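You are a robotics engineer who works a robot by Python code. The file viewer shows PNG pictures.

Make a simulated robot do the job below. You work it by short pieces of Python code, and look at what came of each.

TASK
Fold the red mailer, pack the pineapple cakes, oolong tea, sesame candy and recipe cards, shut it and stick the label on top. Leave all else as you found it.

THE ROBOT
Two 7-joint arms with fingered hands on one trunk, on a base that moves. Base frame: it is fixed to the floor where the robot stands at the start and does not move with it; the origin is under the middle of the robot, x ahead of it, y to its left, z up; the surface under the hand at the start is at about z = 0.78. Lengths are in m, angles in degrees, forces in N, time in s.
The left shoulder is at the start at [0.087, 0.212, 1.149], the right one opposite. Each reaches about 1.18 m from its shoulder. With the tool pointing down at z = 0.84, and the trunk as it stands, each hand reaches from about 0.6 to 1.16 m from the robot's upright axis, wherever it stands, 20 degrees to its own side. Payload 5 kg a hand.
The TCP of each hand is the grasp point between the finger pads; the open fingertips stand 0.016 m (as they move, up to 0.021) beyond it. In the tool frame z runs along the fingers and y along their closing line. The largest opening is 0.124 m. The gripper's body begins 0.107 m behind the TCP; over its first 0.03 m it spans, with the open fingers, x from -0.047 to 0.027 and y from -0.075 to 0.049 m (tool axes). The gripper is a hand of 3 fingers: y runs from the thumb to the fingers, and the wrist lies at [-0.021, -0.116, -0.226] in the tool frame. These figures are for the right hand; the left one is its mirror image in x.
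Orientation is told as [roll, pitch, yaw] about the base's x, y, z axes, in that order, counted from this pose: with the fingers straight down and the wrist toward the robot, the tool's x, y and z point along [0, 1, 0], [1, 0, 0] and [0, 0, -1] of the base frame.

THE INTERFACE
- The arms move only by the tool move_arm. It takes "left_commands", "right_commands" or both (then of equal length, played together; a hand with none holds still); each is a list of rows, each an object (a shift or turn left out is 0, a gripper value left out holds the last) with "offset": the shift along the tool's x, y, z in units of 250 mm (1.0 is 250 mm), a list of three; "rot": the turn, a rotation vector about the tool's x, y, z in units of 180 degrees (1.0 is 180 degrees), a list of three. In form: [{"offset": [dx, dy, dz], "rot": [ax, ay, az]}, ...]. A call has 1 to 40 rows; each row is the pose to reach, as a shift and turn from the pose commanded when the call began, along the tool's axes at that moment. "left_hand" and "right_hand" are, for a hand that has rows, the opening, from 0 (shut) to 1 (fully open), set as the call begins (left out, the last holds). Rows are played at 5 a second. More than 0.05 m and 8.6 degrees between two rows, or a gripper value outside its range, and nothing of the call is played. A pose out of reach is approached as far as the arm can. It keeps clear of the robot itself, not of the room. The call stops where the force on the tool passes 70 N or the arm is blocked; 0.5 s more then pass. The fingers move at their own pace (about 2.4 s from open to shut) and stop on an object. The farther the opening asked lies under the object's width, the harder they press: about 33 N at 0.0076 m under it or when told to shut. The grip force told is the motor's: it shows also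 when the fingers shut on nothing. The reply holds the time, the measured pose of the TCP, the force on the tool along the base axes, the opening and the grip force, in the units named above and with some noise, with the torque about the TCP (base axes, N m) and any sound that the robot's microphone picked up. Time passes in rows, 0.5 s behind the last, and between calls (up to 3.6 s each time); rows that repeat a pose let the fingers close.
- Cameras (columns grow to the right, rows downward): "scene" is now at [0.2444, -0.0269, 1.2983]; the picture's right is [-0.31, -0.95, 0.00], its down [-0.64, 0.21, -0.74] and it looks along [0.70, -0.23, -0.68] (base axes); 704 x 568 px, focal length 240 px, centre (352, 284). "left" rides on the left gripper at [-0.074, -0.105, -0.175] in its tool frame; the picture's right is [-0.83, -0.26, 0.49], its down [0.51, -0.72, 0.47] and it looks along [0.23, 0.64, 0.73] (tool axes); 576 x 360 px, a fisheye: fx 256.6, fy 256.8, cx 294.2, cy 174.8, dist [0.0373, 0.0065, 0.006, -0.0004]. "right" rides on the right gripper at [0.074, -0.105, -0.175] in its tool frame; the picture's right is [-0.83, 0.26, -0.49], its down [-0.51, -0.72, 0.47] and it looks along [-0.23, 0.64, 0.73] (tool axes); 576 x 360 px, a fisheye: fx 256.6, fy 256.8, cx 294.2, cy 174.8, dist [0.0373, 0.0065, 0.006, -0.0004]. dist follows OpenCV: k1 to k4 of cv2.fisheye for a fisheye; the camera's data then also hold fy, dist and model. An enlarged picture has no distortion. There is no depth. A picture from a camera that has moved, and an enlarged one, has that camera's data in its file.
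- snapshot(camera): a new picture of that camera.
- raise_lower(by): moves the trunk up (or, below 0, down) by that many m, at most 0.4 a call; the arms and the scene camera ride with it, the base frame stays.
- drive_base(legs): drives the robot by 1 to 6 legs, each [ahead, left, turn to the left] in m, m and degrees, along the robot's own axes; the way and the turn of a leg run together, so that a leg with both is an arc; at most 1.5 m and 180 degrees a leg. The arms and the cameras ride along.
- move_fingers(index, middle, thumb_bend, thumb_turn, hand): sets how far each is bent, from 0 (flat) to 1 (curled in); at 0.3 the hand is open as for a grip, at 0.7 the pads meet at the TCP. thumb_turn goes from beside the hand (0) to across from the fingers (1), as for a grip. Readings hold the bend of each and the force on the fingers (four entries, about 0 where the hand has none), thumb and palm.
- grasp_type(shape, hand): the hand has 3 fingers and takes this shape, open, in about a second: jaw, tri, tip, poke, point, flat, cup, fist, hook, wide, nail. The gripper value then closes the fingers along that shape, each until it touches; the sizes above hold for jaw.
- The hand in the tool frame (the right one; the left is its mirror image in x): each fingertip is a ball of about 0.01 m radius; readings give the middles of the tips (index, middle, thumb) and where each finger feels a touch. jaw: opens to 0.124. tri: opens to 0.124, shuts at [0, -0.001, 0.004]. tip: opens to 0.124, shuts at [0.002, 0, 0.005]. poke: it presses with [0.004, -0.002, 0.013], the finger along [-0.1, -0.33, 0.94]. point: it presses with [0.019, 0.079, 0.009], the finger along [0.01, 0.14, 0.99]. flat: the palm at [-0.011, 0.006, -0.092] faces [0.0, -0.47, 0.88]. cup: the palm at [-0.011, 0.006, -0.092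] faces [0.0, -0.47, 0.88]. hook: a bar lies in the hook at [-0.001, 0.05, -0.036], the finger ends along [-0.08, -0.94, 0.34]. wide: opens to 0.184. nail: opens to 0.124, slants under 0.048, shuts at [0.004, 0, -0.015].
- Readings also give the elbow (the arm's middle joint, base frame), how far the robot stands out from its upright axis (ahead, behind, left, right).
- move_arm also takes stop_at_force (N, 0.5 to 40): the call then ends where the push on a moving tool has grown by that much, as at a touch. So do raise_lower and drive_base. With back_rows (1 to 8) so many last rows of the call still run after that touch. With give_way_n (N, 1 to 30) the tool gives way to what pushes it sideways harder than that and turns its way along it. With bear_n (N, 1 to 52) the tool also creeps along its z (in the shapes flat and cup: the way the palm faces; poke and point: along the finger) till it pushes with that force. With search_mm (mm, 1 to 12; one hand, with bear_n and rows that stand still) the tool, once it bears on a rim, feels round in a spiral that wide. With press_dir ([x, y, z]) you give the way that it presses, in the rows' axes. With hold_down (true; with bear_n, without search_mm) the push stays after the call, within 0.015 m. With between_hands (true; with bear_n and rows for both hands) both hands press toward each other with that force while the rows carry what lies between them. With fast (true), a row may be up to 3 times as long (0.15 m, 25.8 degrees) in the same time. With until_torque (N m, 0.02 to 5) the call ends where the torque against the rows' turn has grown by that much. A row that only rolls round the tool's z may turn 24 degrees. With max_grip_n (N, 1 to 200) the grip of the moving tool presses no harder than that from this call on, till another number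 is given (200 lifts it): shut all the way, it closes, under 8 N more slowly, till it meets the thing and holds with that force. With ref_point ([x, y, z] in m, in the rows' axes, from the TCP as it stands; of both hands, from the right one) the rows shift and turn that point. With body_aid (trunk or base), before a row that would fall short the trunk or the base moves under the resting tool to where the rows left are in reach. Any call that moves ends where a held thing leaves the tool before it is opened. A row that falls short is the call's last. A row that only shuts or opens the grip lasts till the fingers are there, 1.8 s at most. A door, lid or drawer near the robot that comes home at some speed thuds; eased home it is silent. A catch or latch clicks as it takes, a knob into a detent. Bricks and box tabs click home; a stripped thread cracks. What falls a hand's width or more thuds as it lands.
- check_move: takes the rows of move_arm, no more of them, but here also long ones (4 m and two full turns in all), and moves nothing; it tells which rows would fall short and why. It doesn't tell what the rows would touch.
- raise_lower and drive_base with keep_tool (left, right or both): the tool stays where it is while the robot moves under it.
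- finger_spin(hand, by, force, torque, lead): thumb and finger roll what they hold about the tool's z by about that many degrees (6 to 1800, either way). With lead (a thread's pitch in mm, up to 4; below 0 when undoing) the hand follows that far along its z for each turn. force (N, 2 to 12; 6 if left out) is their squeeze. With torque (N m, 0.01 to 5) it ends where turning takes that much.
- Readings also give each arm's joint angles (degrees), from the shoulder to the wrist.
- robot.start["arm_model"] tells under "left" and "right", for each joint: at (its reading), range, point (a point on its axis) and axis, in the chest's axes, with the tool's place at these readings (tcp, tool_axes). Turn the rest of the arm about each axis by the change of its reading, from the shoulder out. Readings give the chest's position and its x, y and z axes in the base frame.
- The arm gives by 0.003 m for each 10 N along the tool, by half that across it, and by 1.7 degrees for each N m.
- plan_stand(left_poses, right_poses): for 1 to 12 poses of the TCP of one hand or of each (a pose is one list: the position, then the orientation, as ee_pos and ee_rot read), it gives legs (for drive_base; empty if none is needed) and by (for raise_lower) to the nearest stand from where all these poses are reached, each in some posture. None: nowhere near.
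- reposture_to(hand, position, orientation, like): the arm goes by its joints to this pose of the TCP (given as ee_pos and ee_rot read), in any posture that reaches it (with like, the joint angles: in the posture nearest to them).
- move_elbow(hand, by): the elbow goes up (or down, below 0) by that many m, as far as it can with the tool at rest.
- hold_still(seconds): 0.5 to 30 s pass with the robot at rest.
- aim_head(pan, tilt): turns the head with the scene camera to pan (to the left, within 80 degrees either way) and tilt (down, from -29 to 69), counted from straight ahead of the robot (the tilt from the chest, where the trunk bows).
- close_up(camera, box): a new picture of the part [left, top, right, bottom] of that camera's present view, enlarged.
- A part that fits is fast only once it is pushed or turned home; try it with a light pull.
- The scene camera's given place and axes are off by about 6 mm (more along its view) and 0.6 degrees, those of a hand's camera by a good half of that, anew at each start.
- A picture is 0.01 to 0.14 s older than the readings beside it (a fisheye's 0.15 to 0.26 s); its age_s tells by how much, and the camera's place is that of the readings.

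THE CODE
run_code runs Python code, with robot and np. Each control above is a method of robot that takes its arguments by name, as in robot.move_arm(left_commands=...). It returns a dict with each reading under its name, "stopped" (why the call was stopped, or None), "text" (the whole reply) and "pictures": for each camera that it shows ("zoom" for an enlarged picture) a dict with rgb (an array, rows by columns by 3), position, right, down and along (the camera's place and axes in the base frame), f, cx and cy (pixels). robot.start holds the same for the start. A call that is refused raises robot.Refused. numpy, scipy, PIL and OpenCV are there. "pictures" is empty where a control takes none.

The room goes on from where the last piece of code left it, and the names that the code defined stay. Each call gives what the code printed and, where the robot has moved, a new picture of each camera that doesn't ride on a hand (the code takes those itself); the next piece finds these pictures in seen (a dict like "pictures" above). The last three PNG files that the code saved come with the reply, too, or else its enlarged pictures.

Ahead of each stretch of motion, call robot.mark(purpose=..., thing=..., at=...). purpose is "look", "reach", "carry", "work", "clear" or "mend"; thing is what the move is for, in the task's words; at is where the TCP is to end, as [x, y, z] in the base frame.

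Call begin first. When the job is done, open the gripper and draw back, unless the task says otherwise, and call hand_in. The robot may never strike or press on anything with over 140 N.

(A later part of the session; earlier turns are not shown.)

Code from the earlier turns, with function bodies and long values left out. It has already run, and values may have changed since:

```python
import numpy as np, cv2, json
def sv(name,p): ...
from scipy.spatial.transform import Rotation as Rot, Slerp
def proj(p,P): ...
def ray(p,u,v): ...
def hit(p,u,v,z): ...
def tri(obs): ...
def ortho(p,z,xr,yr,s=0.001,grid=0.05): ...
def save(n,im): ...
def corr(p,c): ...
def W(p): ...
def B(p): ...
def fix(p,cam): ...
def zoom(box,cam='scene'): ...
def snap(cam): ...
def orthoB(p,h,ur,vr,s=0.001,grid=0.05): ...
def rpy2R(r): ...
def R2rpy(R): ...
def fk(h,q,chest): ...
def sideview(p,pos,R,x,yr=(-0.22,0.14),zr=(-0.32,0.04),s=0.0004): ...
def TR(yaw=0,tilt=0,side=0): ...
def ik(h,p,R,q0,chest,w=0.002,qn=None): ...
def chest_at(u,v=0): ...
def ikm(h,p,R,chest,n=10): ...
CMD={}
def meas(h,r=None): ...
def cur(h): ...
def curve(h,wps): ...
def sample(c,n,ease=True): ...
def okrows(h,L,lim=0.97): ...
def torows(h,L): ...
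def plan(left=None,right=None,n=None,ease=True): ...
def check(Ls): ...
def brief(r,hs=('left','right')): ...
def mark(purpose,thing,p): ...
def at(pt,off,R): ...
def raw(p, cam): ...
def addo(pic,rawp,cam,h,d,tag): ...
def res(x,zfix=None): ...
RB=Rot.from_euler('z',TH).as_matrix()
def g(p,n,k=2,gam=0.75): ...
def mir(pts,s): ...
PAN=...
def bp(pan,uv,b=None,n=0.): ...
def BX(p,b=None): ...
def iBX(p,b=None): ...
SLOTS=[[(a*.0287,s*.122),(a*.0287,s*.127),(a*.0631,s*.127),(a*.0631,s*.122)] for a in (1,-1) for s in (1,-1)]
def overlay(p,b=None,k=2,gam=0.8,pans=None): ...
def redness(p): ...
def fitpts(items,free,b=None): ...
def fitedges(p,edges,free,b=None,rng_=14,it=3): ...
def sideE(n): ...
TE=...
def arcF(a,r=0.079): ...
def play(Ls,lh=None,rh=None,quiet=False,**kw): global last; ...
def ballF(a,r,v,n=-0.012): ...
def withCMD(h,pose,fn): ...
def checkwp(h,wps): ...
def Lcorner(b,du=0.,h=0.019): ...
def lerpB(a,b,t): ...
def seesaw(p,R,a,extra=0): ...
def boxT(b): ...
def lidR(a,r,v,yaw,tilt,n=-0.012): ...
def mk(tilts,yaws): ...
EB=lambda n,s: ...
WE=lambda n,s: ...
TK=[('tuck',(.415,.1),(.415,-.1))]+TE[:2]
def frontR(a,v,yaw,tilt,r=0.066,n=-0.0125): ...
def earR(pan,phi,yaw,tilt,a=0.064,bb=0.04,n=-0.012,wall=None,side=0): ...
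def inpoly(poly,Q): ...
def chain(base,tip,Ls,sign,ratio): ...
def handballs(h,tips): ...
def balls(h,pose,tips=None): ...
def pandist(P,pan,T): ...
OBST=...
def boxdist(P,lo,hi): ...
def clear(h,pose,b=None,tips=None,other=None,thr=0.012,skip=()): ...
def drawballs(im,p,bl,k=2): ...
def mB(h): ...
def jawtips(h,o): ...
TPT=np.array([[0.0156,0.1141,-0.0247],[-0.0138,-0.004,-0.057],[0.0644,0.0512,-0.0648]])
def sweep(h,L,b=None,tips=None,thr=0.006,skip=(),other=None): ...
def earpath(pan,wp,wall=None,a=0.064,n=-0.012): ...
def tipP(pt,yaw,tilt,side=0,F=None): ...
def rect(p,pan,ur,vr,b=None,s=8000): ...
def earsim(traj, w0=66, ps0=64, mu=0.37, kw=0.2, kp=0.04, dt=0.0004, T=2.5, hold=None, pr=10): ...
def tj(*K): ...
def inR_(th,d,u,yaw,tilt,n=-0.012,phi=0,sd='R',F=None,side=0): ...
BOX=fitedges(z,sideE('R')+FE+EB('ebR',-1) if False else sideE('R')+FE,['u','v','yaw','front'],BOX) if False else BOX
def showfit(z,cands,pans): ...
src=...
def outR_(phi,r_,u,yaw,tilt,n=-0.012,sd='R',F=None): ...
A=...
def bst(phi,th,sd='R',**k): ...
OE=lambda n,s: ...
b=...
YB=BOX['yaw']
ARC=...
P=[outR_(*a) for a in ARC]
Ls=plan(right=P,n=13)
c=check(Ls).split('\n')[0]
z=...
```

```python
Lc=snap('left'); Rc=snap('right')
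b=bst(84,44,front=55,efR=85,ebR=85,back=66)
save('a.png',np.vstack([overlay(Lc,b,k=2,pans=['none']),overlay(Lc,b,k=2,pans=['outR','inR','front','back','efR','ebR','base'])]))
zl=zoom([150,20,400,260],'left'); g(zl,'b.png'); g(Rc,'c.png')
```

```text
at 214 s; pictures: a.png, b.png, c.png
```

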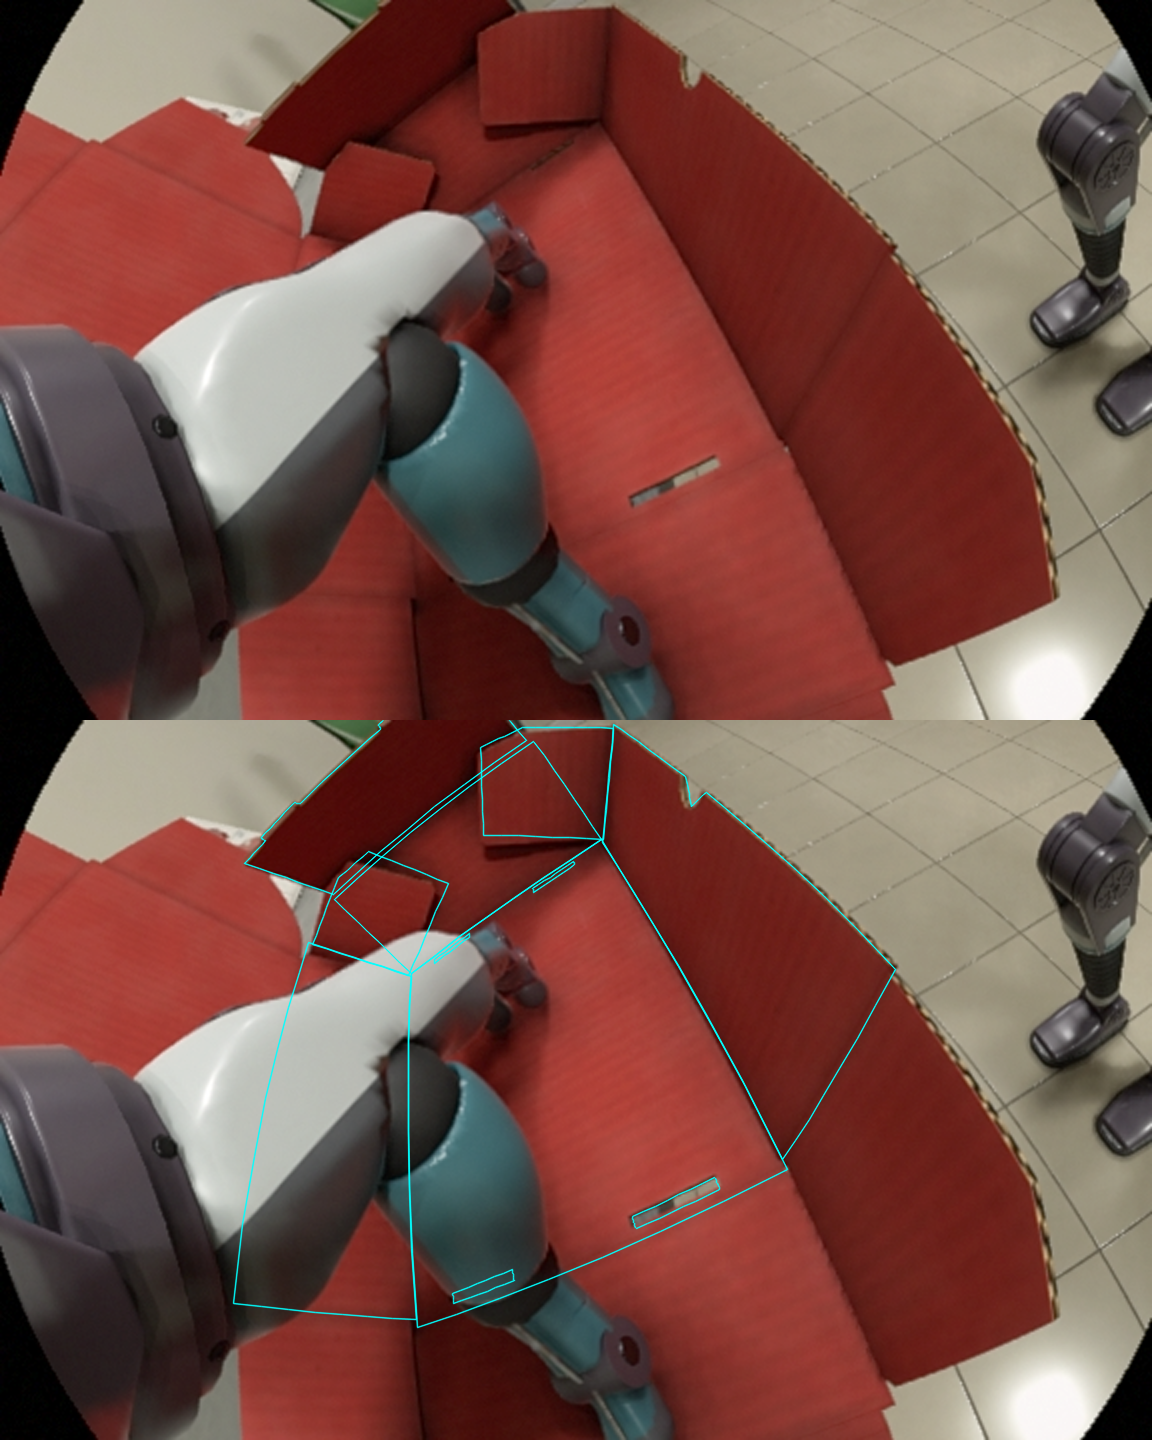

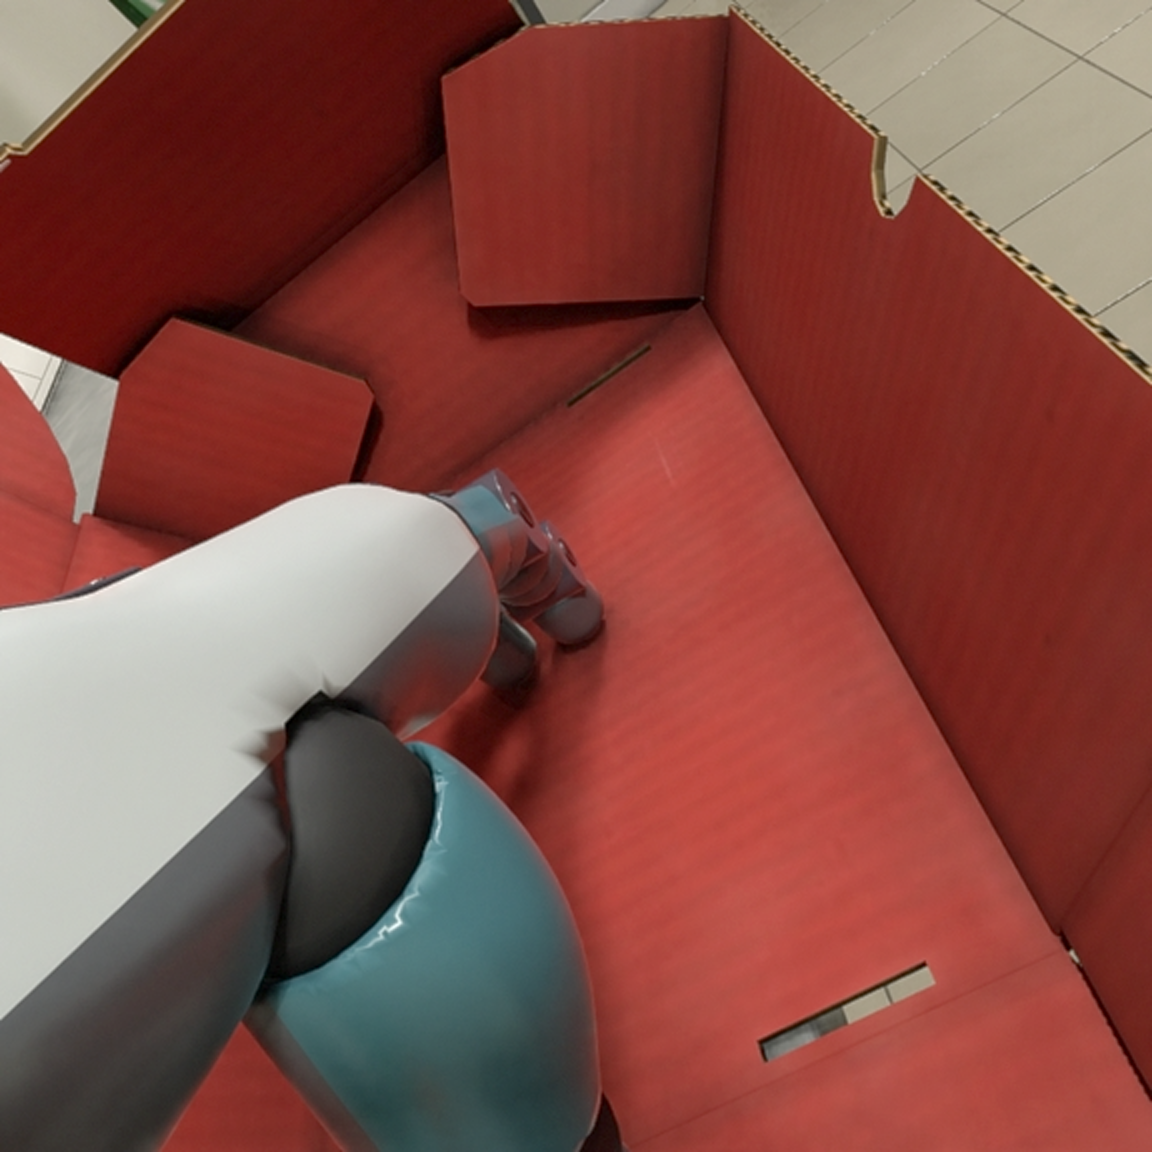

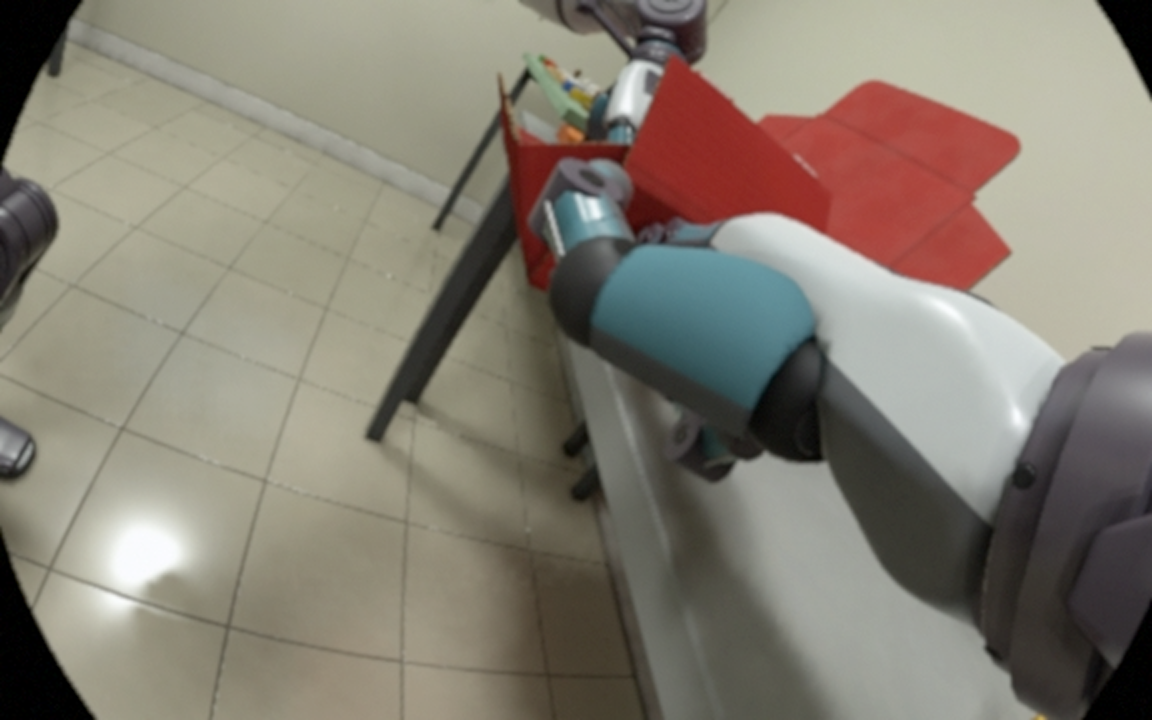

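```python
from scipy.optimize import brentq
def vblock(phi,th,r_,o,u=0.0,sd='R',yaw=90,nf=0.0115,nt=0.012,verbose=True,b0=None):
    h='right' if sd=='R' else 'left'; s=-1 if sd=='R' else 1; b=bst(phi,th,sd); T=jawtips(h,o); f=(T[0]+T[1])/2; t=T[2]; v=f-t; D=np.hypot(v[1],v[2])
    Pt=bp('out'+sd,(u,s*(0.132+r_)),b,-nt); Pf=lambda d: bp('in'+sd,(u,s*(0.2195+d)),b,-nf)
    ds=np.linspace(0.1,0.0,201); e=np.array([np.linalg.norm(Pf(d)-Pt)-D for d in ds]); i=np.where(e<0)[0]; d=ds[i[0]] if len(i) else ds[np.argmin(e)]
    w=Pf(d)-Pt; tilt=np.degrees(np.arctan2(w[2],np.hypot(w[0],w[1]))+np.arctan2(v[2],v[1]))
    R=TR(BOX['yaw']-s*yaw,tilt); p=at(Pt,t,R)
    if verbose: print('phi',phi,'th',th,'d %.3f tilt %.0f'%(d,tilt),'thumb',np.round(iBX(Pt),3),'fing',np.round(iBX(Pf(d)),3),'|',clear(h,(p,R),b,T,thr=0.008,skip=('efR','ebR','efL','ebL')))
    return p,R
for a in ((44,52,.06,.45),(55,62,.055,.45),(68,80,.052,.45),(70,95,.05,.45),(72,112,.048,.45),(82,125,.048,.45),(88,140,.05,.36),(90,160,.048,.22),(90,178,.045,.1)): vblock(*a)
WT=np.array([[-0.0083,0.1008,-0.0198],[0.0154,0.1008,-0.017],[0.0002,-0.1031,-0.0192]])
RY=TR(YB-28,-20); fm=(WT[0]+WT[1])/2; pY=at(BX([0.016,0.025,0.0125]),fm,RY)
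for nm,tp,w in (('0',(0,-0.1031,-0.0192),57),('.15',(0,-0.09,-0.006),57),('.3',(0,-0.072,0.002),66),('.45',(0,-0.048,0.008),80),('.56',(0,-0.031,0.008),89)):
    T=WT.copy(); T[2]=tp; print(nm,np.round(iBX(pY+RB.T@RY@T[2]),3),clear('left',(pY,RY),bst(70,100,front=w),T,thr=0.015,skip=('base','table')))
```

```text
phi 44 th 52 d 0.044 tilt 80 thumb [-0.    -0.183  0.035] fing [-0.    -0.199  0.109] | thumbtip-outR -1, index-inR -12, indextip-inR -11, middle-inR -8, middletip-inR -7, wrist-table -67, flange-table -20, camera-table -10
phi 55 th 62 d 0.041 tilt 89 thumb [ 0.    -0.173  0.04 ] fing [ 0.    -0.17   0.116] | thumbtip-outR -1, middletip-inR -1, indextip-inR 0, wrist-table -65, flange-table -40, camera-table -15, palm-table -2
phi 68 th 80 d 0.042 tilt 66 thumb [-0.    -0.163  0.046] fing [-0.    -0.131  0.114] | thumbtip-outR -1, middletip-inR -1, indextip-inR 0, wrist-table 0
phi 70 th 95 d 0.046 tilt 55 thumb [ 0.    -0.16   0.045] fing [-0.    -0.115  0.106] | thumbtip-outR -1, middletip-inR 0, indextip-inR 0
phi 72 th 112 d 0.055 tilt 39 thumb [-0.    -0.158  0.044] fing [ 0.    -0.098  0.09 ] | thumbtip-outR -1, middletip-inR 0, indextip-inR 0
phi 82 th 125 d 0.064 tilt 15 thumb [-0.    -0.151  0.048] fing [-0.    -0.077  0.066] | thumbtip-outR -1, thumb-outR 6, middletip-inR -1, indextip-inR 0
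phi 88 th 140 d 0.061 tilt -2 thumb [ 0.    -0.146  0.052] fing [ 0.    -0.081  0.047] | thumbtip-outR -1, thumb-outR 3, thumb-spR 4, middletip-inR -1, indextip-inR 0
phi 90 th 160 d 0.055 tilt -14 thumb [ 0.    -0.144  0.05 ] fing [ 0.    -0.098  0.037] | thumbtip-outR -1, thumb-outR 0, thumb-spR 1, indextip-inR -1, middletip-inR -1, thumb-inR 6
phi 90 th 178 d 0.053 tilt -24 thumb [ 0.    -0.144  0.047] fing [ 0.    -0.114  0.032] | thumb-outR -3, thumbtip-outR -1, indextip-outR 7, middletip-outR 7, thumb-spR -2, indextip-inR -1, middletip-inR -1, thumb-inR 3, thumbtip-inR 7
0 [-0.155  0.112  0.083] thumbtip-front 14
.15 [-0.148  0.108  0.066] thumbtip-front -1, thumb-front 0, thumbtip-efL 14
.3 [-0.135  0.101  0.052] thumb-front -13, thumbtip-front -6
.45 [-0.117  0.092  0.039] thumb-front -12, thumbtip-front -1
.56 [-0.103  0.084  0.033] thumb-front -9, thumbtip-front 0
at 214 s; pictures: none, as the robot has not moved
```

```python
RJ=TR(YB+86,36); pJ=BX([-0.012,-0.305,0.078])
A=[outR_(62,.064,-0.045,74,22),outR_(36,.07,-0.043,76,24,-0.018),tipP(BX([-0.035,-0.235,0.085]),81,30),(pJ,RJ)]
Ls=plan(right=A,n=10); c=check(Ls).split('\n')[0]; print(c,len(Ls['right']))
sweep('right',Ls['right'][3:],bst(42,52),tips=TPT,thr=0.006)
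print(clear('right',(pJ,RJ),bst(42,52),jawtips('right',1),thr=0.02))
if 'every row' in c:
    mark('reach','red mailer: regrip to roll the right inner wall',pJ); r=play(Ls)
    last=robot.grasp_type(shape='jaw',hand='right'); brief(last,['right'])
    Lc=snap('left'); z=zoom([310,210,470,340]); b=bst(42,52,front=57,back=66)
    save('a.png',overlay(z,b,k=2,pans=['outR','inR','front','back','efR','ebR']))
```

```text
every row is in reach 10
   right 0 middle-table -9, middletip-table -9

t 217.7 stopped: None
right tcp [-0.2143 -0.2949  0.0763] err [-0.0016 -0.0002 -0.0017] F [-0.9 -0.2  0.2] gap 0.0752 grip 0.0 ff [0.0, 0.0, 0.0, 0.0, 0.0, 0.0] q [-29, 134, 17, 84, 33, 68, 47]
    tips [[-0.2239, -0.2159, 0.1637], [-0.2032, -0.344, 0.1277], [-0.276, -0.2899, 0.1657]] elbow [-0.53 -0.55  0.49]
  > left_still pressing with: 30
  > left_touch: [-, [0.0108, 0.1069, -0.008], [0.0, -0.1029, -0.012]]
  > right joints allow a turn about the tool's z of: [260.0, -360.0]
t 218.6 stopped: None
right tcp [-0.2141 -0.2951  0.0764] err [-0.0015 -0.0004 -0.0016] F [ 0.9  0.2 -0.3] gap 0.116 grip 0.1 ff [0.0, 0.0, 0.0, 0.1, 0.0, 0.1] q [-29, 134, 17, 84, 33, 68, 46]
    tips [[-0.2187, -0.2344, 0.1165], [-0.1954, -0.2389, 0.1119], [-0.23, -0.3436, 0.0347]] elbow [-0.53 -0.55  0.49]
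  > left_still pressing with: 30
  > left_touch: [-, [0.0123, 0.1051, -0.0072], [-0.0003, -0.1047, -0.0123]]
at 219 s; pictures: scene, a.png
```

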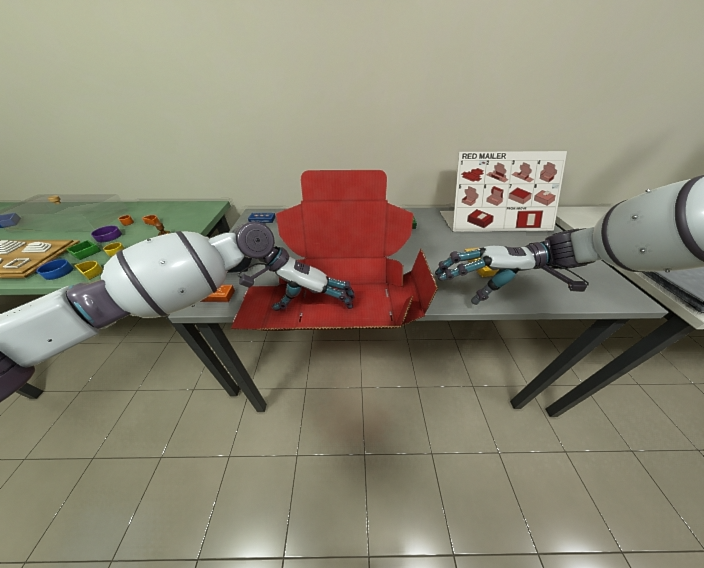

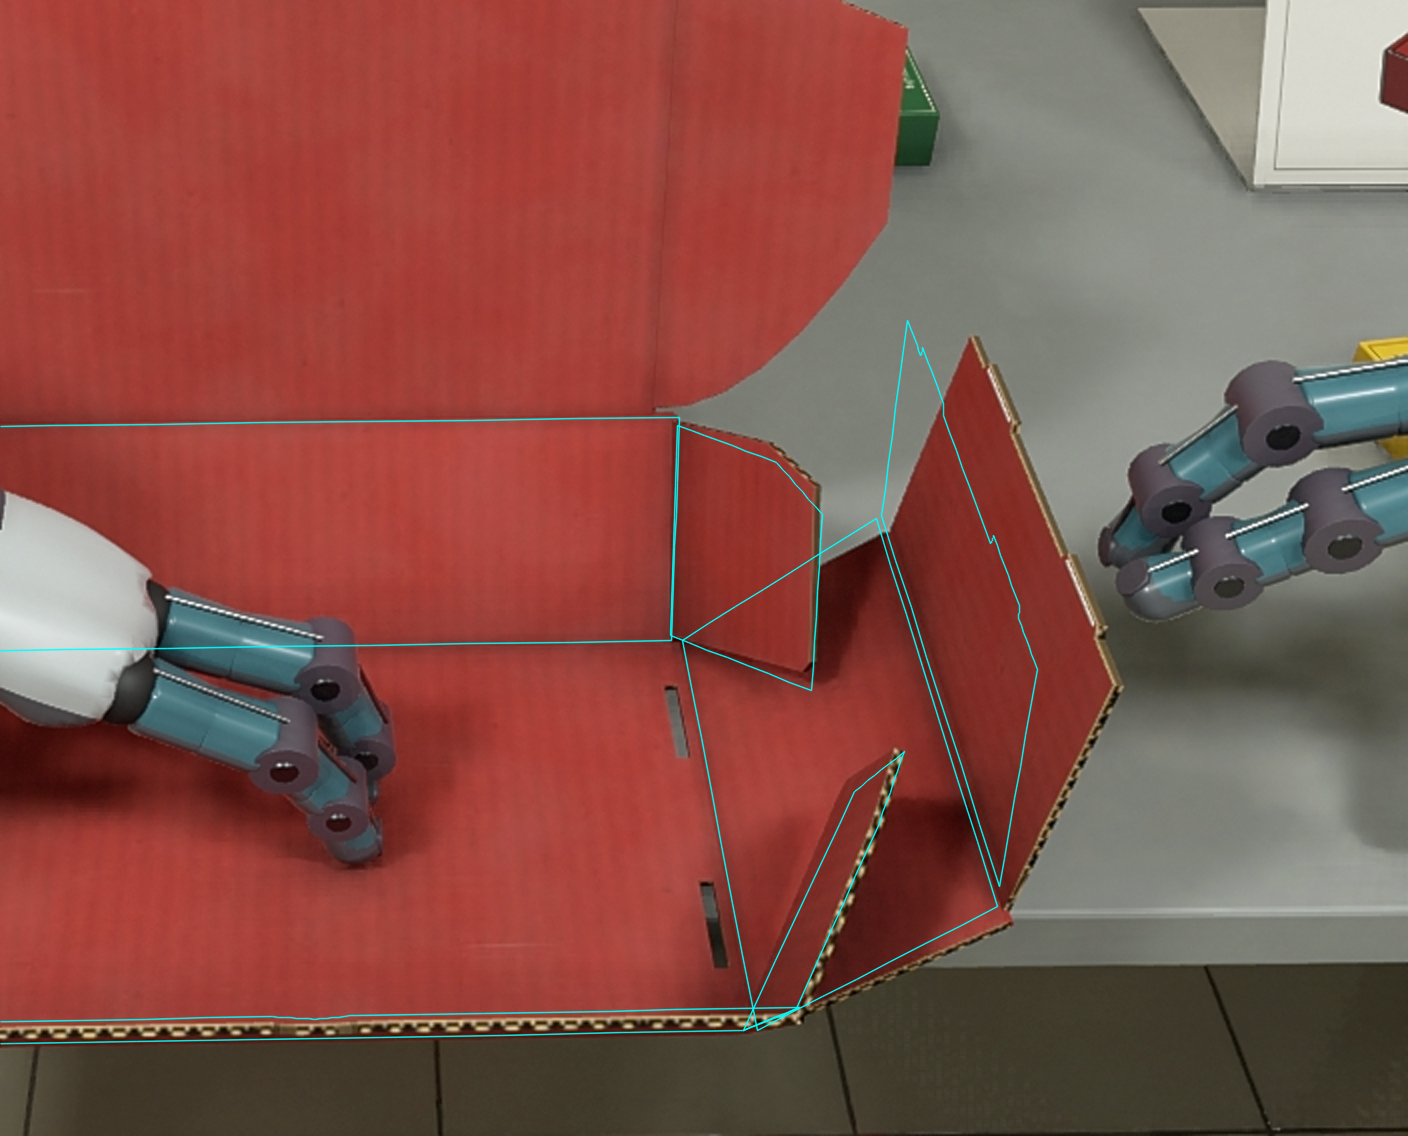

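```python
b=fitedges(z,sideE('R'),['outR','inR'],bst(36,43)); BOX.update(front=55.,back=62.,efR=63.,ebR=62.)
src2=src.replace("ww=q0[0] if hold is None else max(q0[0],np.radians(hold))","q0=np.minimum(q0,q+0.015); ww=q0[0] if hold is None else max(q0[0],np.radians(hold))").replace("(ph,0.082,0.0),(ph+th/2,0.008,-0.0035),(ph+th,0.0793,-0.005)","(ph,0.083,0.0),(ph+min(0.8*th,1.6),0.0045,-0.0035),(ph+th,0.0818,-0.005)").replace('y=r@n-0.0008','y=r@n')
exec(src2)
for w in (62,55):
    for ph in (62,68,75):
        print(w,ph,end=': '); earsim(tj((40,50),(ph,70),(ph,182-ph),(88,120)),w0=w,pr=12,T=1.4)
```

```text
{'outR': 37.7948, 'inR': 10.7515} 24 of 27 med px 0.24
62 62: 46/55:w62 p64 F0.0 | 53/61:w61 p64 F0.0 | 59/67:w60 p68 F0.1 | 62/75:w62 p74 F0.3 | 62/84:w64 p79 F0.7 | 62/93:w67 p85 F3.3 | 62/101:w73 p100 F4.7 | 62/110:w83 p112 F5.6 | 62/119:w95 p127 F224.4 | 70/120:w102 p85 F3.7 | 79/120:w96 p84 F2.9 | 87/120:w84 p86 F1.6
62 68: 46/54:w62 p64 F0.0 | 53/59:w61 p65 F0.0 | 60/64:w60 p69 F0.1 | 66/69:w60 p77 F0.3 | 68/76:w62 p81 F0.6 | 68/85:w65 p86 F0.9 | 68/93:w68 p96 F5.0 | 68/101:w75 p108 F6.0 | 68/110:w86 p118 F7.6 | 72/115:w98 p136 F82.2 | 80/117:w93 p84 F2.9 | 87/119:w84 p86 F1.6
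62 75: 46/53:w62 p64 F0.0 | 53/57:w61 p65 F0.0 | 60/61:w60 p69 F0.1 | 67/65:w60 p76 F0.3 | 74/69:w61 p86 F0.5 | 75/77:w63 p90 F0.8 | 75/85:w65 p97 F4.5 | 75/93:w70 p108 F6.8 | 75/101:w79 p119 F8.3 | 76/108:w91 p130 F9.3 | 82/114:w87 p85 F2.7 | 87/119:w84 p86 F1.7
55 62: 46/55:w55 p64 F0.0 | 53/61:w55 p64 F0.0 | 59/67:w54 p69 F0.2 | 62/75:w55 p77 F0.5 | 62/84:w57 p84 F0.8 | 62/93:w61 p92 F1.3 | 62/101:w65 p108 F5.6 | 62/110:w76 p130 F8.9 | 62/119:w83 p140 F162.0 | 70/120:w60 p75 F0.4 | 79/120:w56 p80 F0.2 | 87/120:w55 p85 F0.3
55 68: 46/54:w55 p64 F0.0 | 53/59:w55 p64 F0.0 | 60/64:w54 p68 F0.1 | 66/69:w54 p80 F0.4 | 68/76:w56 p86 F0.7 | 68/85:w59 p92 F1.2 | 68/93:w62 p101 F5.2 | 68/101:w69 p118 F7.6 | 68/110:w81 p139 F52.2 | 72/115:w92 p157 F471.6 | 80/117:w98 p100 F8.8 | 87/119:w84 p86 F2.0
55 75: 46/53:w55 p64 F0.0 | 53/57:w55 p64 F0.0 | 60/61:w54 p68 F0.1 | 67/65:w54 p79 F0.3 | 74/69:w55 p90 F0.7 | 75/77:w57 p95 F1.0 | 75/85:w60 p101 F4.1 | 75/93:w64 p114 F7.9 | 75/101:w73 p132 F12.4 | 76/108:w82 p147 F304.8 | 82/114:w54 p-1 F0.0 | 87/119:w54 p-24 F0.0
at 219 s; pictures: none, as the robot has not moved
```

```python
src3=src2.replace("(y>-0.007)&","").replace("tau+=[-kw*(q[0]-ww),","tau+=[-kw*(q[0]-ww)-8*max(0,q[0]-np.radians(93)),").replace("def earsim(","def earsim3(").replace("if (i+1)%(N//pr)==0:","if Fn>60: log.append('JAM'); break\n        if (i+1)%(N//pr)==0:")
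exec(src3)
TJ={'a':((40,50),(75,68),(75,85),(62,108),(75,108),(88,125)),
    'b':((40,50),(62,75),(62,98),(56,110),(70,108),(88,125)),
    'c':((40,50),(85,62),(85,72),(70,100),(85,92),(78,108),(88,130)),
    'd':((40,50),(70,70),(70,103),(82,98),(82,130))}
for k,K in TJ.items():
    for w in (61,):
        print(k,w,end=': '); earsim3(tj(*K),w0=w,pr=18,T=1.6)
```

```text
a 61: 45/52:w61 p64 F0.0 | 51/55:w61 p64 F0.0 | 57/58:w60 p67 F0.0 | 63/61:w59 p70 F0.1 | 68/64:w59 p77 F0.3 | 74/67:w59 p86 F0.5 | 75/74:w61 p89 F0.7 | 75/80:w63 p92 F2.8 | 73/86:w65 p98 F4.9 | 70/92:w68 p100 F5.4 | 67/98:w71 p103 F5.7 | 64/103:w75 p106 F5.5 | 63/108:w80 p111 F5.5 | 70/108:w84 p123 F6.8 | 76/109:w92 p136 F13.2 | JAM
b 61: 43/54:w61 p64 F0.0 | 47/59:w61 p64 F0.0 | 51/63:w61 p64 F0.0 | 55/68:w60 p66 F0.0 | 59/72:w60 p71 F0.2 | 62/77:w61 p76 F0.4 | 62/83:w63 p79 F0.6 | 62/89:w65 p83 F0.9 | 62/95:w68 p91 F4.1 | 60/101:w71 p97 F4.3 | 57/106:w75 p102 F4.3 | 58/109:w79 p108 F2.3 | 64/108:w81 p117 F1.6 | 70/108:w84 p126 F9.9 | JAM
c 61: 47/52:w61 p64 F0.0 | 55/54:w60 p66 F0.0 | 63/56:w59 p70 F0.1 | 71/58:w58 p78 F0.3 | 79/60:w58 p89 F0.5 | 85/64:w60 p97 F1.5 | 84/72:w61 p103 F2.5 | 80/79:w62 p103 F3.7 | 77/86:w64 p105 F5.3 | 73/94:w67 p109 F6.6 | 71/99:w71 p116 F1.9 | 78/95:w72 p123 F1.6 | 84/92:w74 p129 F6.7 | 81/100:w81 p136 F14.9 | 78/107:w91 p138 F11.7 | JAM
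d 61: 45/53:w61 p64 F0.0 | 50/57:w61 p64 F0.0 | 55/60:w60 p66 F0.0 | 61/64:w59 p69 F0.1 | 66/67:w59 p76 F0.3 | 70/71:w60 p82 F0.5 | 70/78:w62 p85 F0.7 | 70/84:w64 p88 F1.2 | 70/90:w67 p96 F5.0 | 70/97:w71 p106 F6.2 | 70/102:w77 p115 F4.8 | 76/100:w79 p122 F1.8 | 82/98:w81 p127 F4.1 | 82/104:w89 p134 F10.5 | 82/110:w97 p134 F44.1 | 82/117:w93 p94 F13.0 | 82/123:w93 p86 F53.6 | JAM
at 219 s; pictures: none, as the robot has not moved
```

```python
BOX.update(outR=37.8,spR=34.4,inR=10.7)
z=zoom([220,150,470,350]); b=fitedges(z,TK+TE[2:]+EB('R',-1),['back','lid','ebR'],BOX); BOX.update(back=b['back'],lid=b['lid'],ebR=b['ebR'])
THW=WT[2]
def Lw(yaw,tilt=25,pt=(0.055,0.275),dh=0): R=TR(YB+yaw,tilt); return at(BX([pt[0],pt[1],0.0125+dh]),THW,R),R
for yaw in (-20,-25,-30,-35,-40,-45,-50,-55,-60,-65):
    ps=Lw(yaw); ws=[w for w in range(55,100) if 'wL' not in clear('left',ps,dict(BOX,back=w),WT,thr=0.0,skip=[k for k in PAN if k!='wL'])]
    w=min([w for w in ws if all(x in ws for x in range(w,100))] or [999])
    print(yaw,w,clear('left',ps,dict(BOX,back=min(w,99)),WT,thr=0.01,skip=('table','inL','spL','outL')))
print(OBST)
```

```text
{'back': 58.7474, 'lid': 16.536, 'ebR': 65.0386} 67 of 72 med px 0.5
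-20 55 
-25 55 index-wL 3
-30 62 index-wL 0
-35 68 index-wL 0, palm-wL 6
-40 74 index-wL 1, palm-wL 2
-45 79 palm-wL 1, index-wL 3
-50 83 palm-wL 0, index-wL 4
-55 87 palm-wL 1, index-wL 6
-60 91 palm-wL 2, index-wL 7
-65 94 palm-wL 1, index-wL 6
{'cakes': ((-0.03, -0.448), (0.066, 0.036), 0.03), 'candy': ((-0.155, 0.4), (0.03, 0.048), 0.028), 'disp': ((0.02, 0.42), (0.07, 0.075), 0.085), 'tea': ((0.265, -0.25), (0.043, 0.027), 0.035)}
at 219 s; pictures: 313_zoom.png
```

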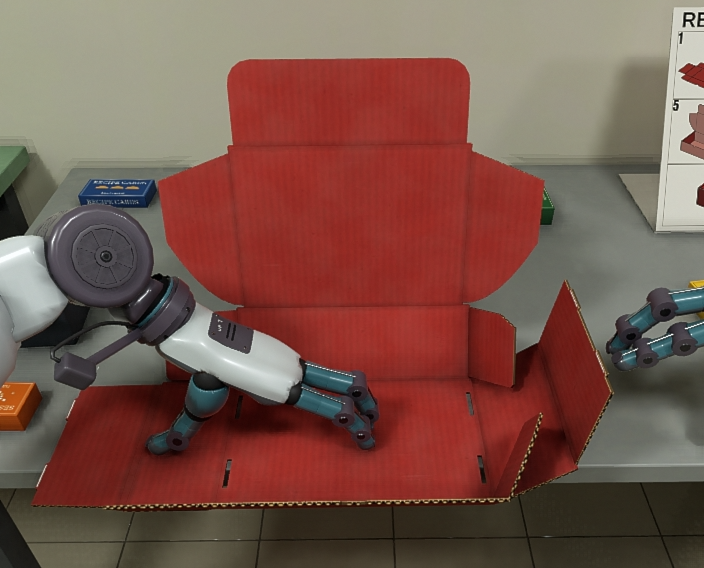

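```python
oR=0.75; TJR=jawtips('right',oR)
def Rx(u,s,h,yaw=-10,tilt=33,side=20,T=None):
    T=TJR if T is None else T; R=TR(YB+yaw,tilt,side); return at(BX([u,-s,h]),T[0],R),R
def rep(ps,b,h='right',T=None,thr=0.008,skip=()):
    T=TJR if T is None else T; print(np.round([iBX(ps[0]+RB.T@ps[1]@t) for t in T],3).tolist(),clear(h,ps,b,T,thr=thr,skip=skip))
RP=[(Rx(-0.055,0.238,0.113),bst(38,43)),(Rx(-0.058,0.19,0.113),bst(46,57)),(Rx(-0.058,0.155,0.113),bst(53,70)),(Rx(-0.056,0.128,0.112),bst(58,82,back=78)),
    (Rx(-0.035,0.124,0.112,tilt=30),bst(58,84,back=78,front=68)),(Rx(-0.008,0.122,0.110,tilt=26),bst(60,86,back=86,front=86)),(Rx(-0.004,0.115,0.090,tilt=20,side=12),bst(65,113,back=88,front=88))]
for ps,b in RP: rep(ps,b,skip=('ebR',))
LP=[(mB('left')[0]+[0,0.005,0.02],TR(YB-88,3)),Lw(-68,15,(-0.025,0.275),0.035),Lw(-38,22,(-0.045,0.33),0.04),Lw(-19,25,(0.015,0.30),0.022),Lw(-21,25,(0.055,0.275),0.001)]
Ls=plan(left=LP,right=[Rx(-0.04,0.265,0.125,45,35,10),RP[0][0]],n=16); print(len(Ls['left']),check(Ls))
sweep('left',Ls['left'],tips=WT,thr=0.012,skip=('base','table','outL','inL','spL')); sweep('right',Ls['right'],tips=jawtips('right',0.9),thr=0.008)
print(checkwp('right',[Rx(-0.04,0.265,0.125,45,35,10)]+[p for p,_ in RP])); print(checkwp('left',LP+[Lw(-60)]))
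```

```text
[[-0.055, -0.238, 0.113], [-0.053, -0.261, 0.106], [-0.148, -0.23, 0.051]] 
[[-0.058, -0.19, 0.113], [-0.056, -0.213, 0.106], [-0.151, -0.182, 0.051]] indextip-inR -1, index-inR 7
[[-0.058, -0.155, 0.113], [-0.056, -0.178, 0.106], [-0.151, -0.147, 0.051]] middletip-efR 7, indextip-inR -11, index-inR 2, middletip-inR 4
[[-0.056, -0.128, 0.112], [-0.054, -0.151, 0.105], [-0.149, -0.12, 0.05]] indextip-inR -9, middletip-inR -5, index-inR 3
[[-0.035, -0.124, 0.112], [-0.033, -0.147, 0.104], [-0.131, -0.116, 0.055]] indextip-inR -8, middletip-inR -6, index-inR 3
[[-0.008, -0.122, 0.11], [-0.007, -0.145, 0.102], [-0.108, -0.113, 0.06]] thumbtip-front 4, indextip-inR -10, middletip-inR -6, index-inR 6
[[-0.004, -0.115, 0.09], [-0.005, -0.138, 0.084], [-0.109, -0.105, 0.051]] thumbtip-front 7, middletip-inR -8, indextip-inR -3
16 every row is in reach
left fingertips at the last pose, as now bent (base frame): [[0.712, 0.104, 0.878], [0.716, 0.128, 0.878], [0.526, 0.137, 0.797]]
right fingertips at the last pose, as now bent (base frame): [[0.558, -0.385, 0.901], [0.564, -0.407, 0.894], [0.439, -0.4, 0.823]]
right hand would fall short: row 4, 5, 6, 7, 8 (row 4: joint 4, 5 at its end (1 is at the shoulder); short by 0.03 m and 0.0 degrees; another posture of the arm reaches the last pose; with body_aid the robot looks for a place from which the rows are in reach)
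every row is in reach
at 219 s; pictures: scene
```

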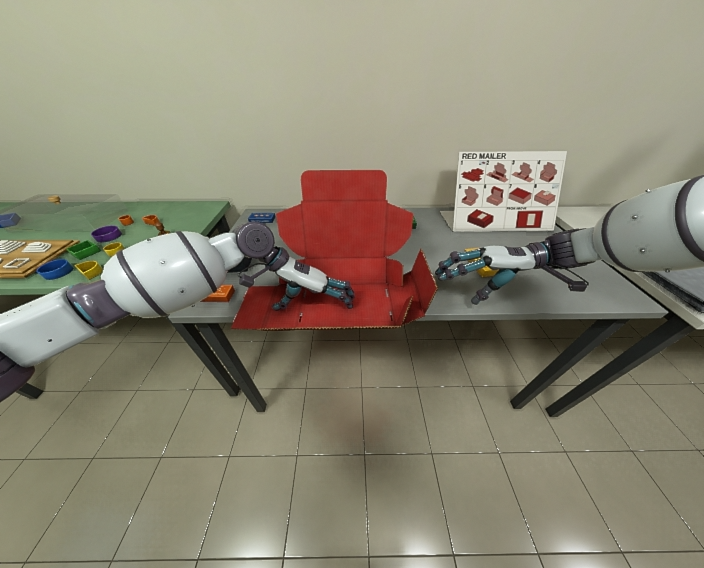

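```python
def Rpath(yaw,tilt,side):
    return [Rx(-0.04,0.265,0.125,45,35,side/2),Rx(-0.055,0.238,0.118,yaw+12,tilt,side),Rx(-0.058,0.17,0.122,yaw+5,tilt,side),Rx(-0.056,0.128,0.116,yaw,tilt,side),Rx(-0.008,0.122,0.113,yaw,tilt-5,side),Rx(-0.004,0.115,0.09,yaw,tilt-12,side)]
for yaw in (-8,0,8):
    for tilt in (26,33):
        for side in (20,35,48):
            P=Rpath(yaw,tilt,side); ps=P[3]
            print(yaw,tilt,side,np.round(iBX(ps[0]+RB.T@ps[1]@TJR[2]),3),checkwp('right',P)[:125])
print(last['chest position'] if 'chest position' in last else [k for k in last if 'chest' in k])
```

```text
-8 26 20 [-0.156 -0.123  0.066] every row is in reach
-8 26 35 [-0.155 -0.122  0.064] every row is in reach
-8 26 48 [-0.154 -0.121  0.062] every row is in reach
-8 33 20 [-0.15  -0.123  0.054] right hand would fall short: row 4, 5, 6 (row 4: joint 2, 4, 5 at its end (1 is at the shoulder); short by 0.021 m and 3.0 de
-8 33 35 [-0.148 -0.123  0.052] every row is in reach
-8 33 48 [-0.147 -0.122  0.051] every row is in reach
0 26 20 [-0.156 -0.137  0.066] every row is in reach
0 26 35 [-0.155 -0.136  0.064] every row is in reach
0 26 48 [-0.154 -0.135  0.062] every row is in reach
0 33 20 [-0.149 -0.137  0.054] right hand would fall short: row 6 (row 6: joint 2, 5 at its end (1 is at the shoulder); short by 0.018 m and 7.0 degrees; an
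0 33 35 [-0.148 -0.136  0.052] every row is in reach
0 33 48 [-0.147 -0.135  0.051] every row is in reach
8 26 20 [-0.154 -0.15   0.066] every row is in reach
8 26 35 [-0.153 -0.15   0.064] every row is in reach
8 26 48 [-0.153 -0.149  0.062] every row is in reach
8 33 20 [-0.147 -0.149  0.054] every row is in reach
8 33 35 [-0.146 -0.149  0.052] every row is in reach
8 33 48 [-0.145 -0.148  0.051] every row is in reach
[-0.0965, -0.3119, 1.156]
at 219 s; pictures: scene
```

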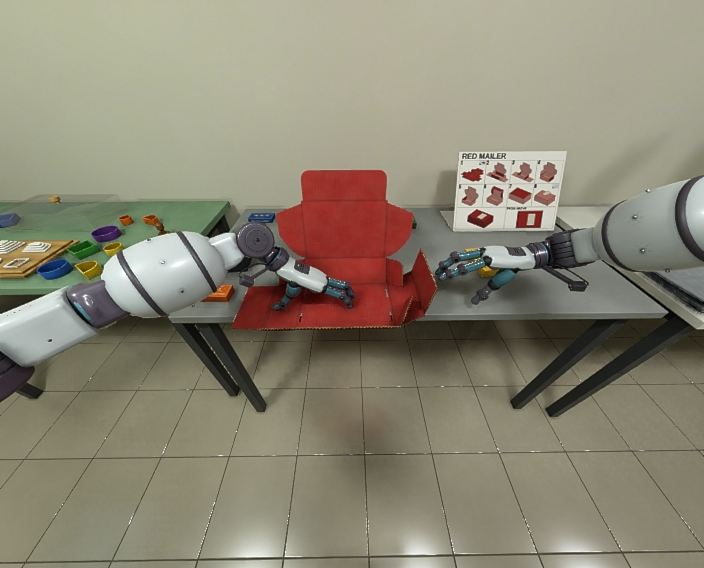

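```python
def Rm(u,s,h,yaw=-5,tilt=31,side=36,T=None):
    T=TJR if T is None else T; R=TR(YB+yaw,tilt,side); return at(BX([u,-s,h]),T[1],R),R
RP=[(Rm(-0.055,0.258,0.102,8),bst(38,43)),(Rm(-0.057,0.215,0.104,3),bst(46,55)),(Rm(-0.057,0.17,0.107,-2),bst(56,70,back=78)),(Rm(-0.056,0.134,0.107),bst(65,87,back=78)),
    (Rm(-0.035,0.131,0.106,tilt=29),bst(65,88,back=82,front=68)),(Rm(-0.004,0.128,0.104,tilt=25),bst(65,90,back=86,front=87)),(Rm(0.0,0.122,0.092,tilt=21,side=32),bst(66,112,back=88,front=88))]
for ps,b in RP: rep(ps,b,skip=('ebR',))
RA=[Rm(-0.03,0.275,0.115,48,35,18),RP[0][0]]
Ls=plan(left=LP,right=RA,n=16); c=check(Ls).split('\n')[0]; print(len(Ls['left']),c); c2=checkwp('right',RA+[p for p,_ in RP[1:]]); print(c2)
def anyhit(h,L,b=None,tips=None,thr=0.003,skip=(),other=None):
    out=[(i,clear(h,(B(p),R),b,tips,thr=thr,skip=skip,other=other)) for i,(p,R) in enumerate(L)]; out=[o for o in out if o[1]]
    for o in out: print('  HIT',h,*o)
    return bool(out)
bad=anyhit('left',Ls['left'],tips=WT,thr=0.006,skip=('base','table','outL','inL','spL'))|anyhit('right',Ls['right'],tips=jawtips('right',0.9),thr=0.004)
if 'every row' in c and 'every row' in c2 and not bad:
    mark('reach','red mailer: hold both end walls upright for the roll',RA[-1][0]); r=play(Ls,rh=oR)
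    r=play({'left':[CMD['left']]*3},bear_n=25,hold_down=True,press_dir=(CMD['left'][1].T@[0,0,-1]).tolist())
    z=zoom([190,130,480,360]); save('a.png',overlay(z,BOX,k=2))
```

```text
[[-0.066, -0.241, 0.115], [-0.055, -0.258, 0.102], [-0.158, -0.262, 0.054]] 
[[-0.067, -0.197, 0.117], [-0.057, -0.215, 0.104], [-0.16, -0.21, 0.056]] indextip-inR 5
[[-0.065, -0.151, 0.12], [-0.057, -0.17, 0.107], [-0.16, -0.156, 0.059]] middletip-efR 3, indextip-inR -7, middletip-inR 1
[[-0.063, -0.115, 0.12], [-0.056, -0.134, 0.107], [-0.158, -0.114, 0.059]] middletip-inR -3, indextip-inR -1
[[-0.042, -0.112, 0.119], [-0.035, -0.131, 0.106], [-0.138, -0.111, 0.061]] middletip-inR -4, indextip-inR -2
[[-0.01, -0.109, 0.117], [-0.004, -0.128, 0.104], [-0.11, -0.108, 0.067]] thumbtip-front 7, middletip-inR -6, indextip-inR -2
[[-0.004, -0.102, 0.105], [-0.0, -0.122, 0.092], [-0.108, -0.101, 0.061]] thumbtip-front 6, middletip-inR -1
16 every row is in reach
every row is in reach
t 223.2 stopped: None
left tcp [-0.0547  0.2464  0.0416] err [-0.0009 -0.0032  0.0019] F [-0.4 -0.2  0.3] gap 0.1836 grip 0.0 ff [0.1, 0.0, 0.0, 0.0, 0.0, 0.0] q [85, 56, -60, 101, 40, -36, 33]
    tips [[0.0205, 0.2069, 0.1], [0.0299, 0.2293, 0.0996], [-0.1499, 0.2838, 0.0183]] elbow [-0.59  0.59  0.2 ]
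right tcp [-0.3129 -0.2473  0.0844] err [ 0.0002  0.001  -0.0017] F [0.5 0.1 0.1] gap 0.0942 grip 0.1 ff [0.0, 0.0, 0.1, 0.0, 0.0, 0.0] q [-26, 98, 26, 128, 110, 17, -3]
    tips [[-0.2677, -0.2309, 0.1137], [-0.2574, -0.2487, 0.1023], [-0.36, -0.2511, 0.0522]] elbow [-0.76 -0.69  0.38]
  > left joints allow a turn about the tool's z of: [20.0, -110.0]
  > right joints allow a turn about the tool's z of: [0.0, 0.0]
t 224.3 stopped: None
left tcp [-0.0551  0.2458  0.0317] err [-0.0005 -0.0006 -0.0099] F [ 3.8 -0.8 14.4] gap 0.1833 grip 0.0 ff [0.0, 0.0, 0.0, 0.0, 14.4, 0.1] q [86, 55, -61, 100, 41, -37, 32]
    tips [[0.0215, 0.2055, 0.0877], [0.0309, 0.228, 0.0874], [-0.1508, 0.2846, 0.0117]] elbow [-0.59  0.59  0.2 ]
  > left_mean force: [1.87, -0.25, 8.01]
  > left_still pressing with: 25
  > left_touch: [-, -, [0.0015, -0.106, -0.0128]]
  > right_mean force: [0.14, -0.11, -0.08]
  > left joints allow a turn about the tool's z of: [20.0, -150.0]
at 224 s; pictures: scene, a.png
```

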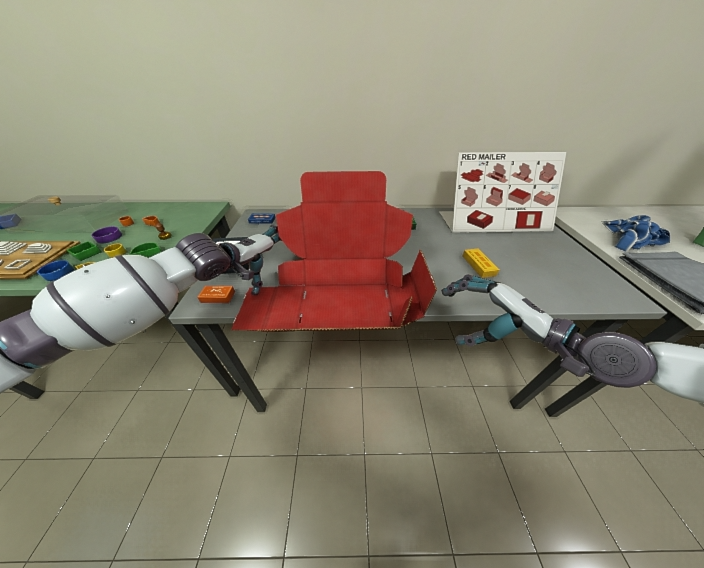

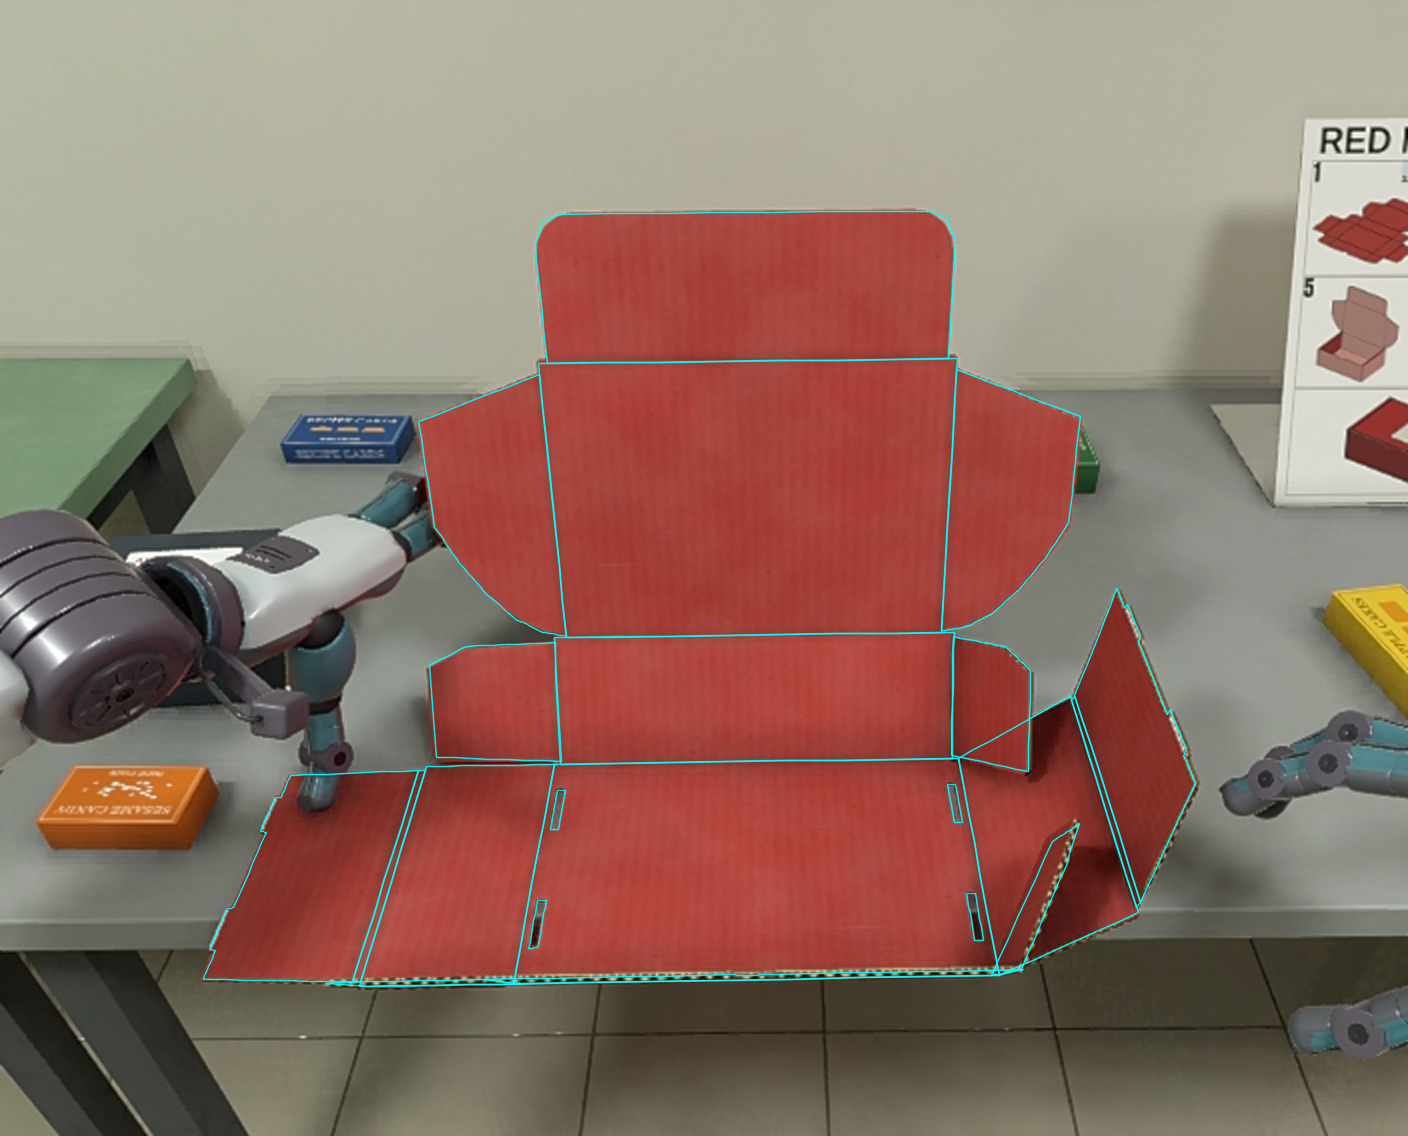

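```python
def pivot(h,pt_tool,dyaw,n):
    p,R=CMD[h]; c=p+R@np.asarray(pt_tool); out=[]
    for i in range(1,n+1):
        s=i/n; s=0.5*(s+s*s*(3-2*s)); Q=Rot.from_euler('z',dyaw*s,degrees=True).as_matrix(); out.append((c+Q@(p-c),Q@R))
    return out
def down(h): return (CMD[h][1].T@[0,0,-1]).tolist()
def bear(h,L,N,**kw):
    """bear straight down; keeps the commanded orientation in CMD"""
    Rc_=L[-1][1]; r=play({h:L},bear_n=N,hold_down=True,press_dir=down(h),**kw); CMD[h]=(meas(h)[0]-[0,0,0.0003*N],Rc_); return r
CMD['left']=(meas('left')[0]-[0,0,0.007],TR(YB-21,25))
L=pivot('left',THW,-29,6); c=check({'left':L}).split('\n')[0]; print(c)
if 'every row' in c:
    mark('work','red mailer: draw back wall upright',B(L[-1][0])); r=bear('left',L,28)
    z=zoom([220,130,470,350]); b=fitedges(z,TK+TE[3:]+EB('R',-1)+sideE('L')[:1]+sideE('L')[2:],['back','lid','ebR','u','v','yaw'],dict(BOX,back=79,lid=18),rng_=24); save('a.png',overlay(z,b,k=2))
```

```text
every row is in reach
t 226.0 stopped: None
left tcp [-0.0812  0.2072  0.0253] err [0.0034 0.003  0.0006] F [ 4.6 -4.3 24. ] gap 0.1841 grip 0.1 ff [1.2, 0.0, 0.0, 0.0, 24.5, 0.0] q [96, 55, -72, 92, 97, -32, -28]
    tips [[-0.031, 0.1343, 0.0759], [-0.0113, 0.1494, 0.0763], [-0.1504, 0.286, 0.0099]] elbow [-0.57  0.58  0.24]
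  > left_still pressing with: 28
  > left_touch: [[-0.0246, 0.0378, -0.101], -, [-0.0011, -0.1066, -0.0126]]
  > left joints allow a turn about the tool's z of: [150.0, 0.0]
{'back': 76.2341, 'lid': 15.2839, 'ebR': 63.5099, 'u': -0.2078, 'v': 0.0108, 'yaw': -0.9002} 70 of 81 med px 0.52
at 226 s; pictures: scene, a.png
```

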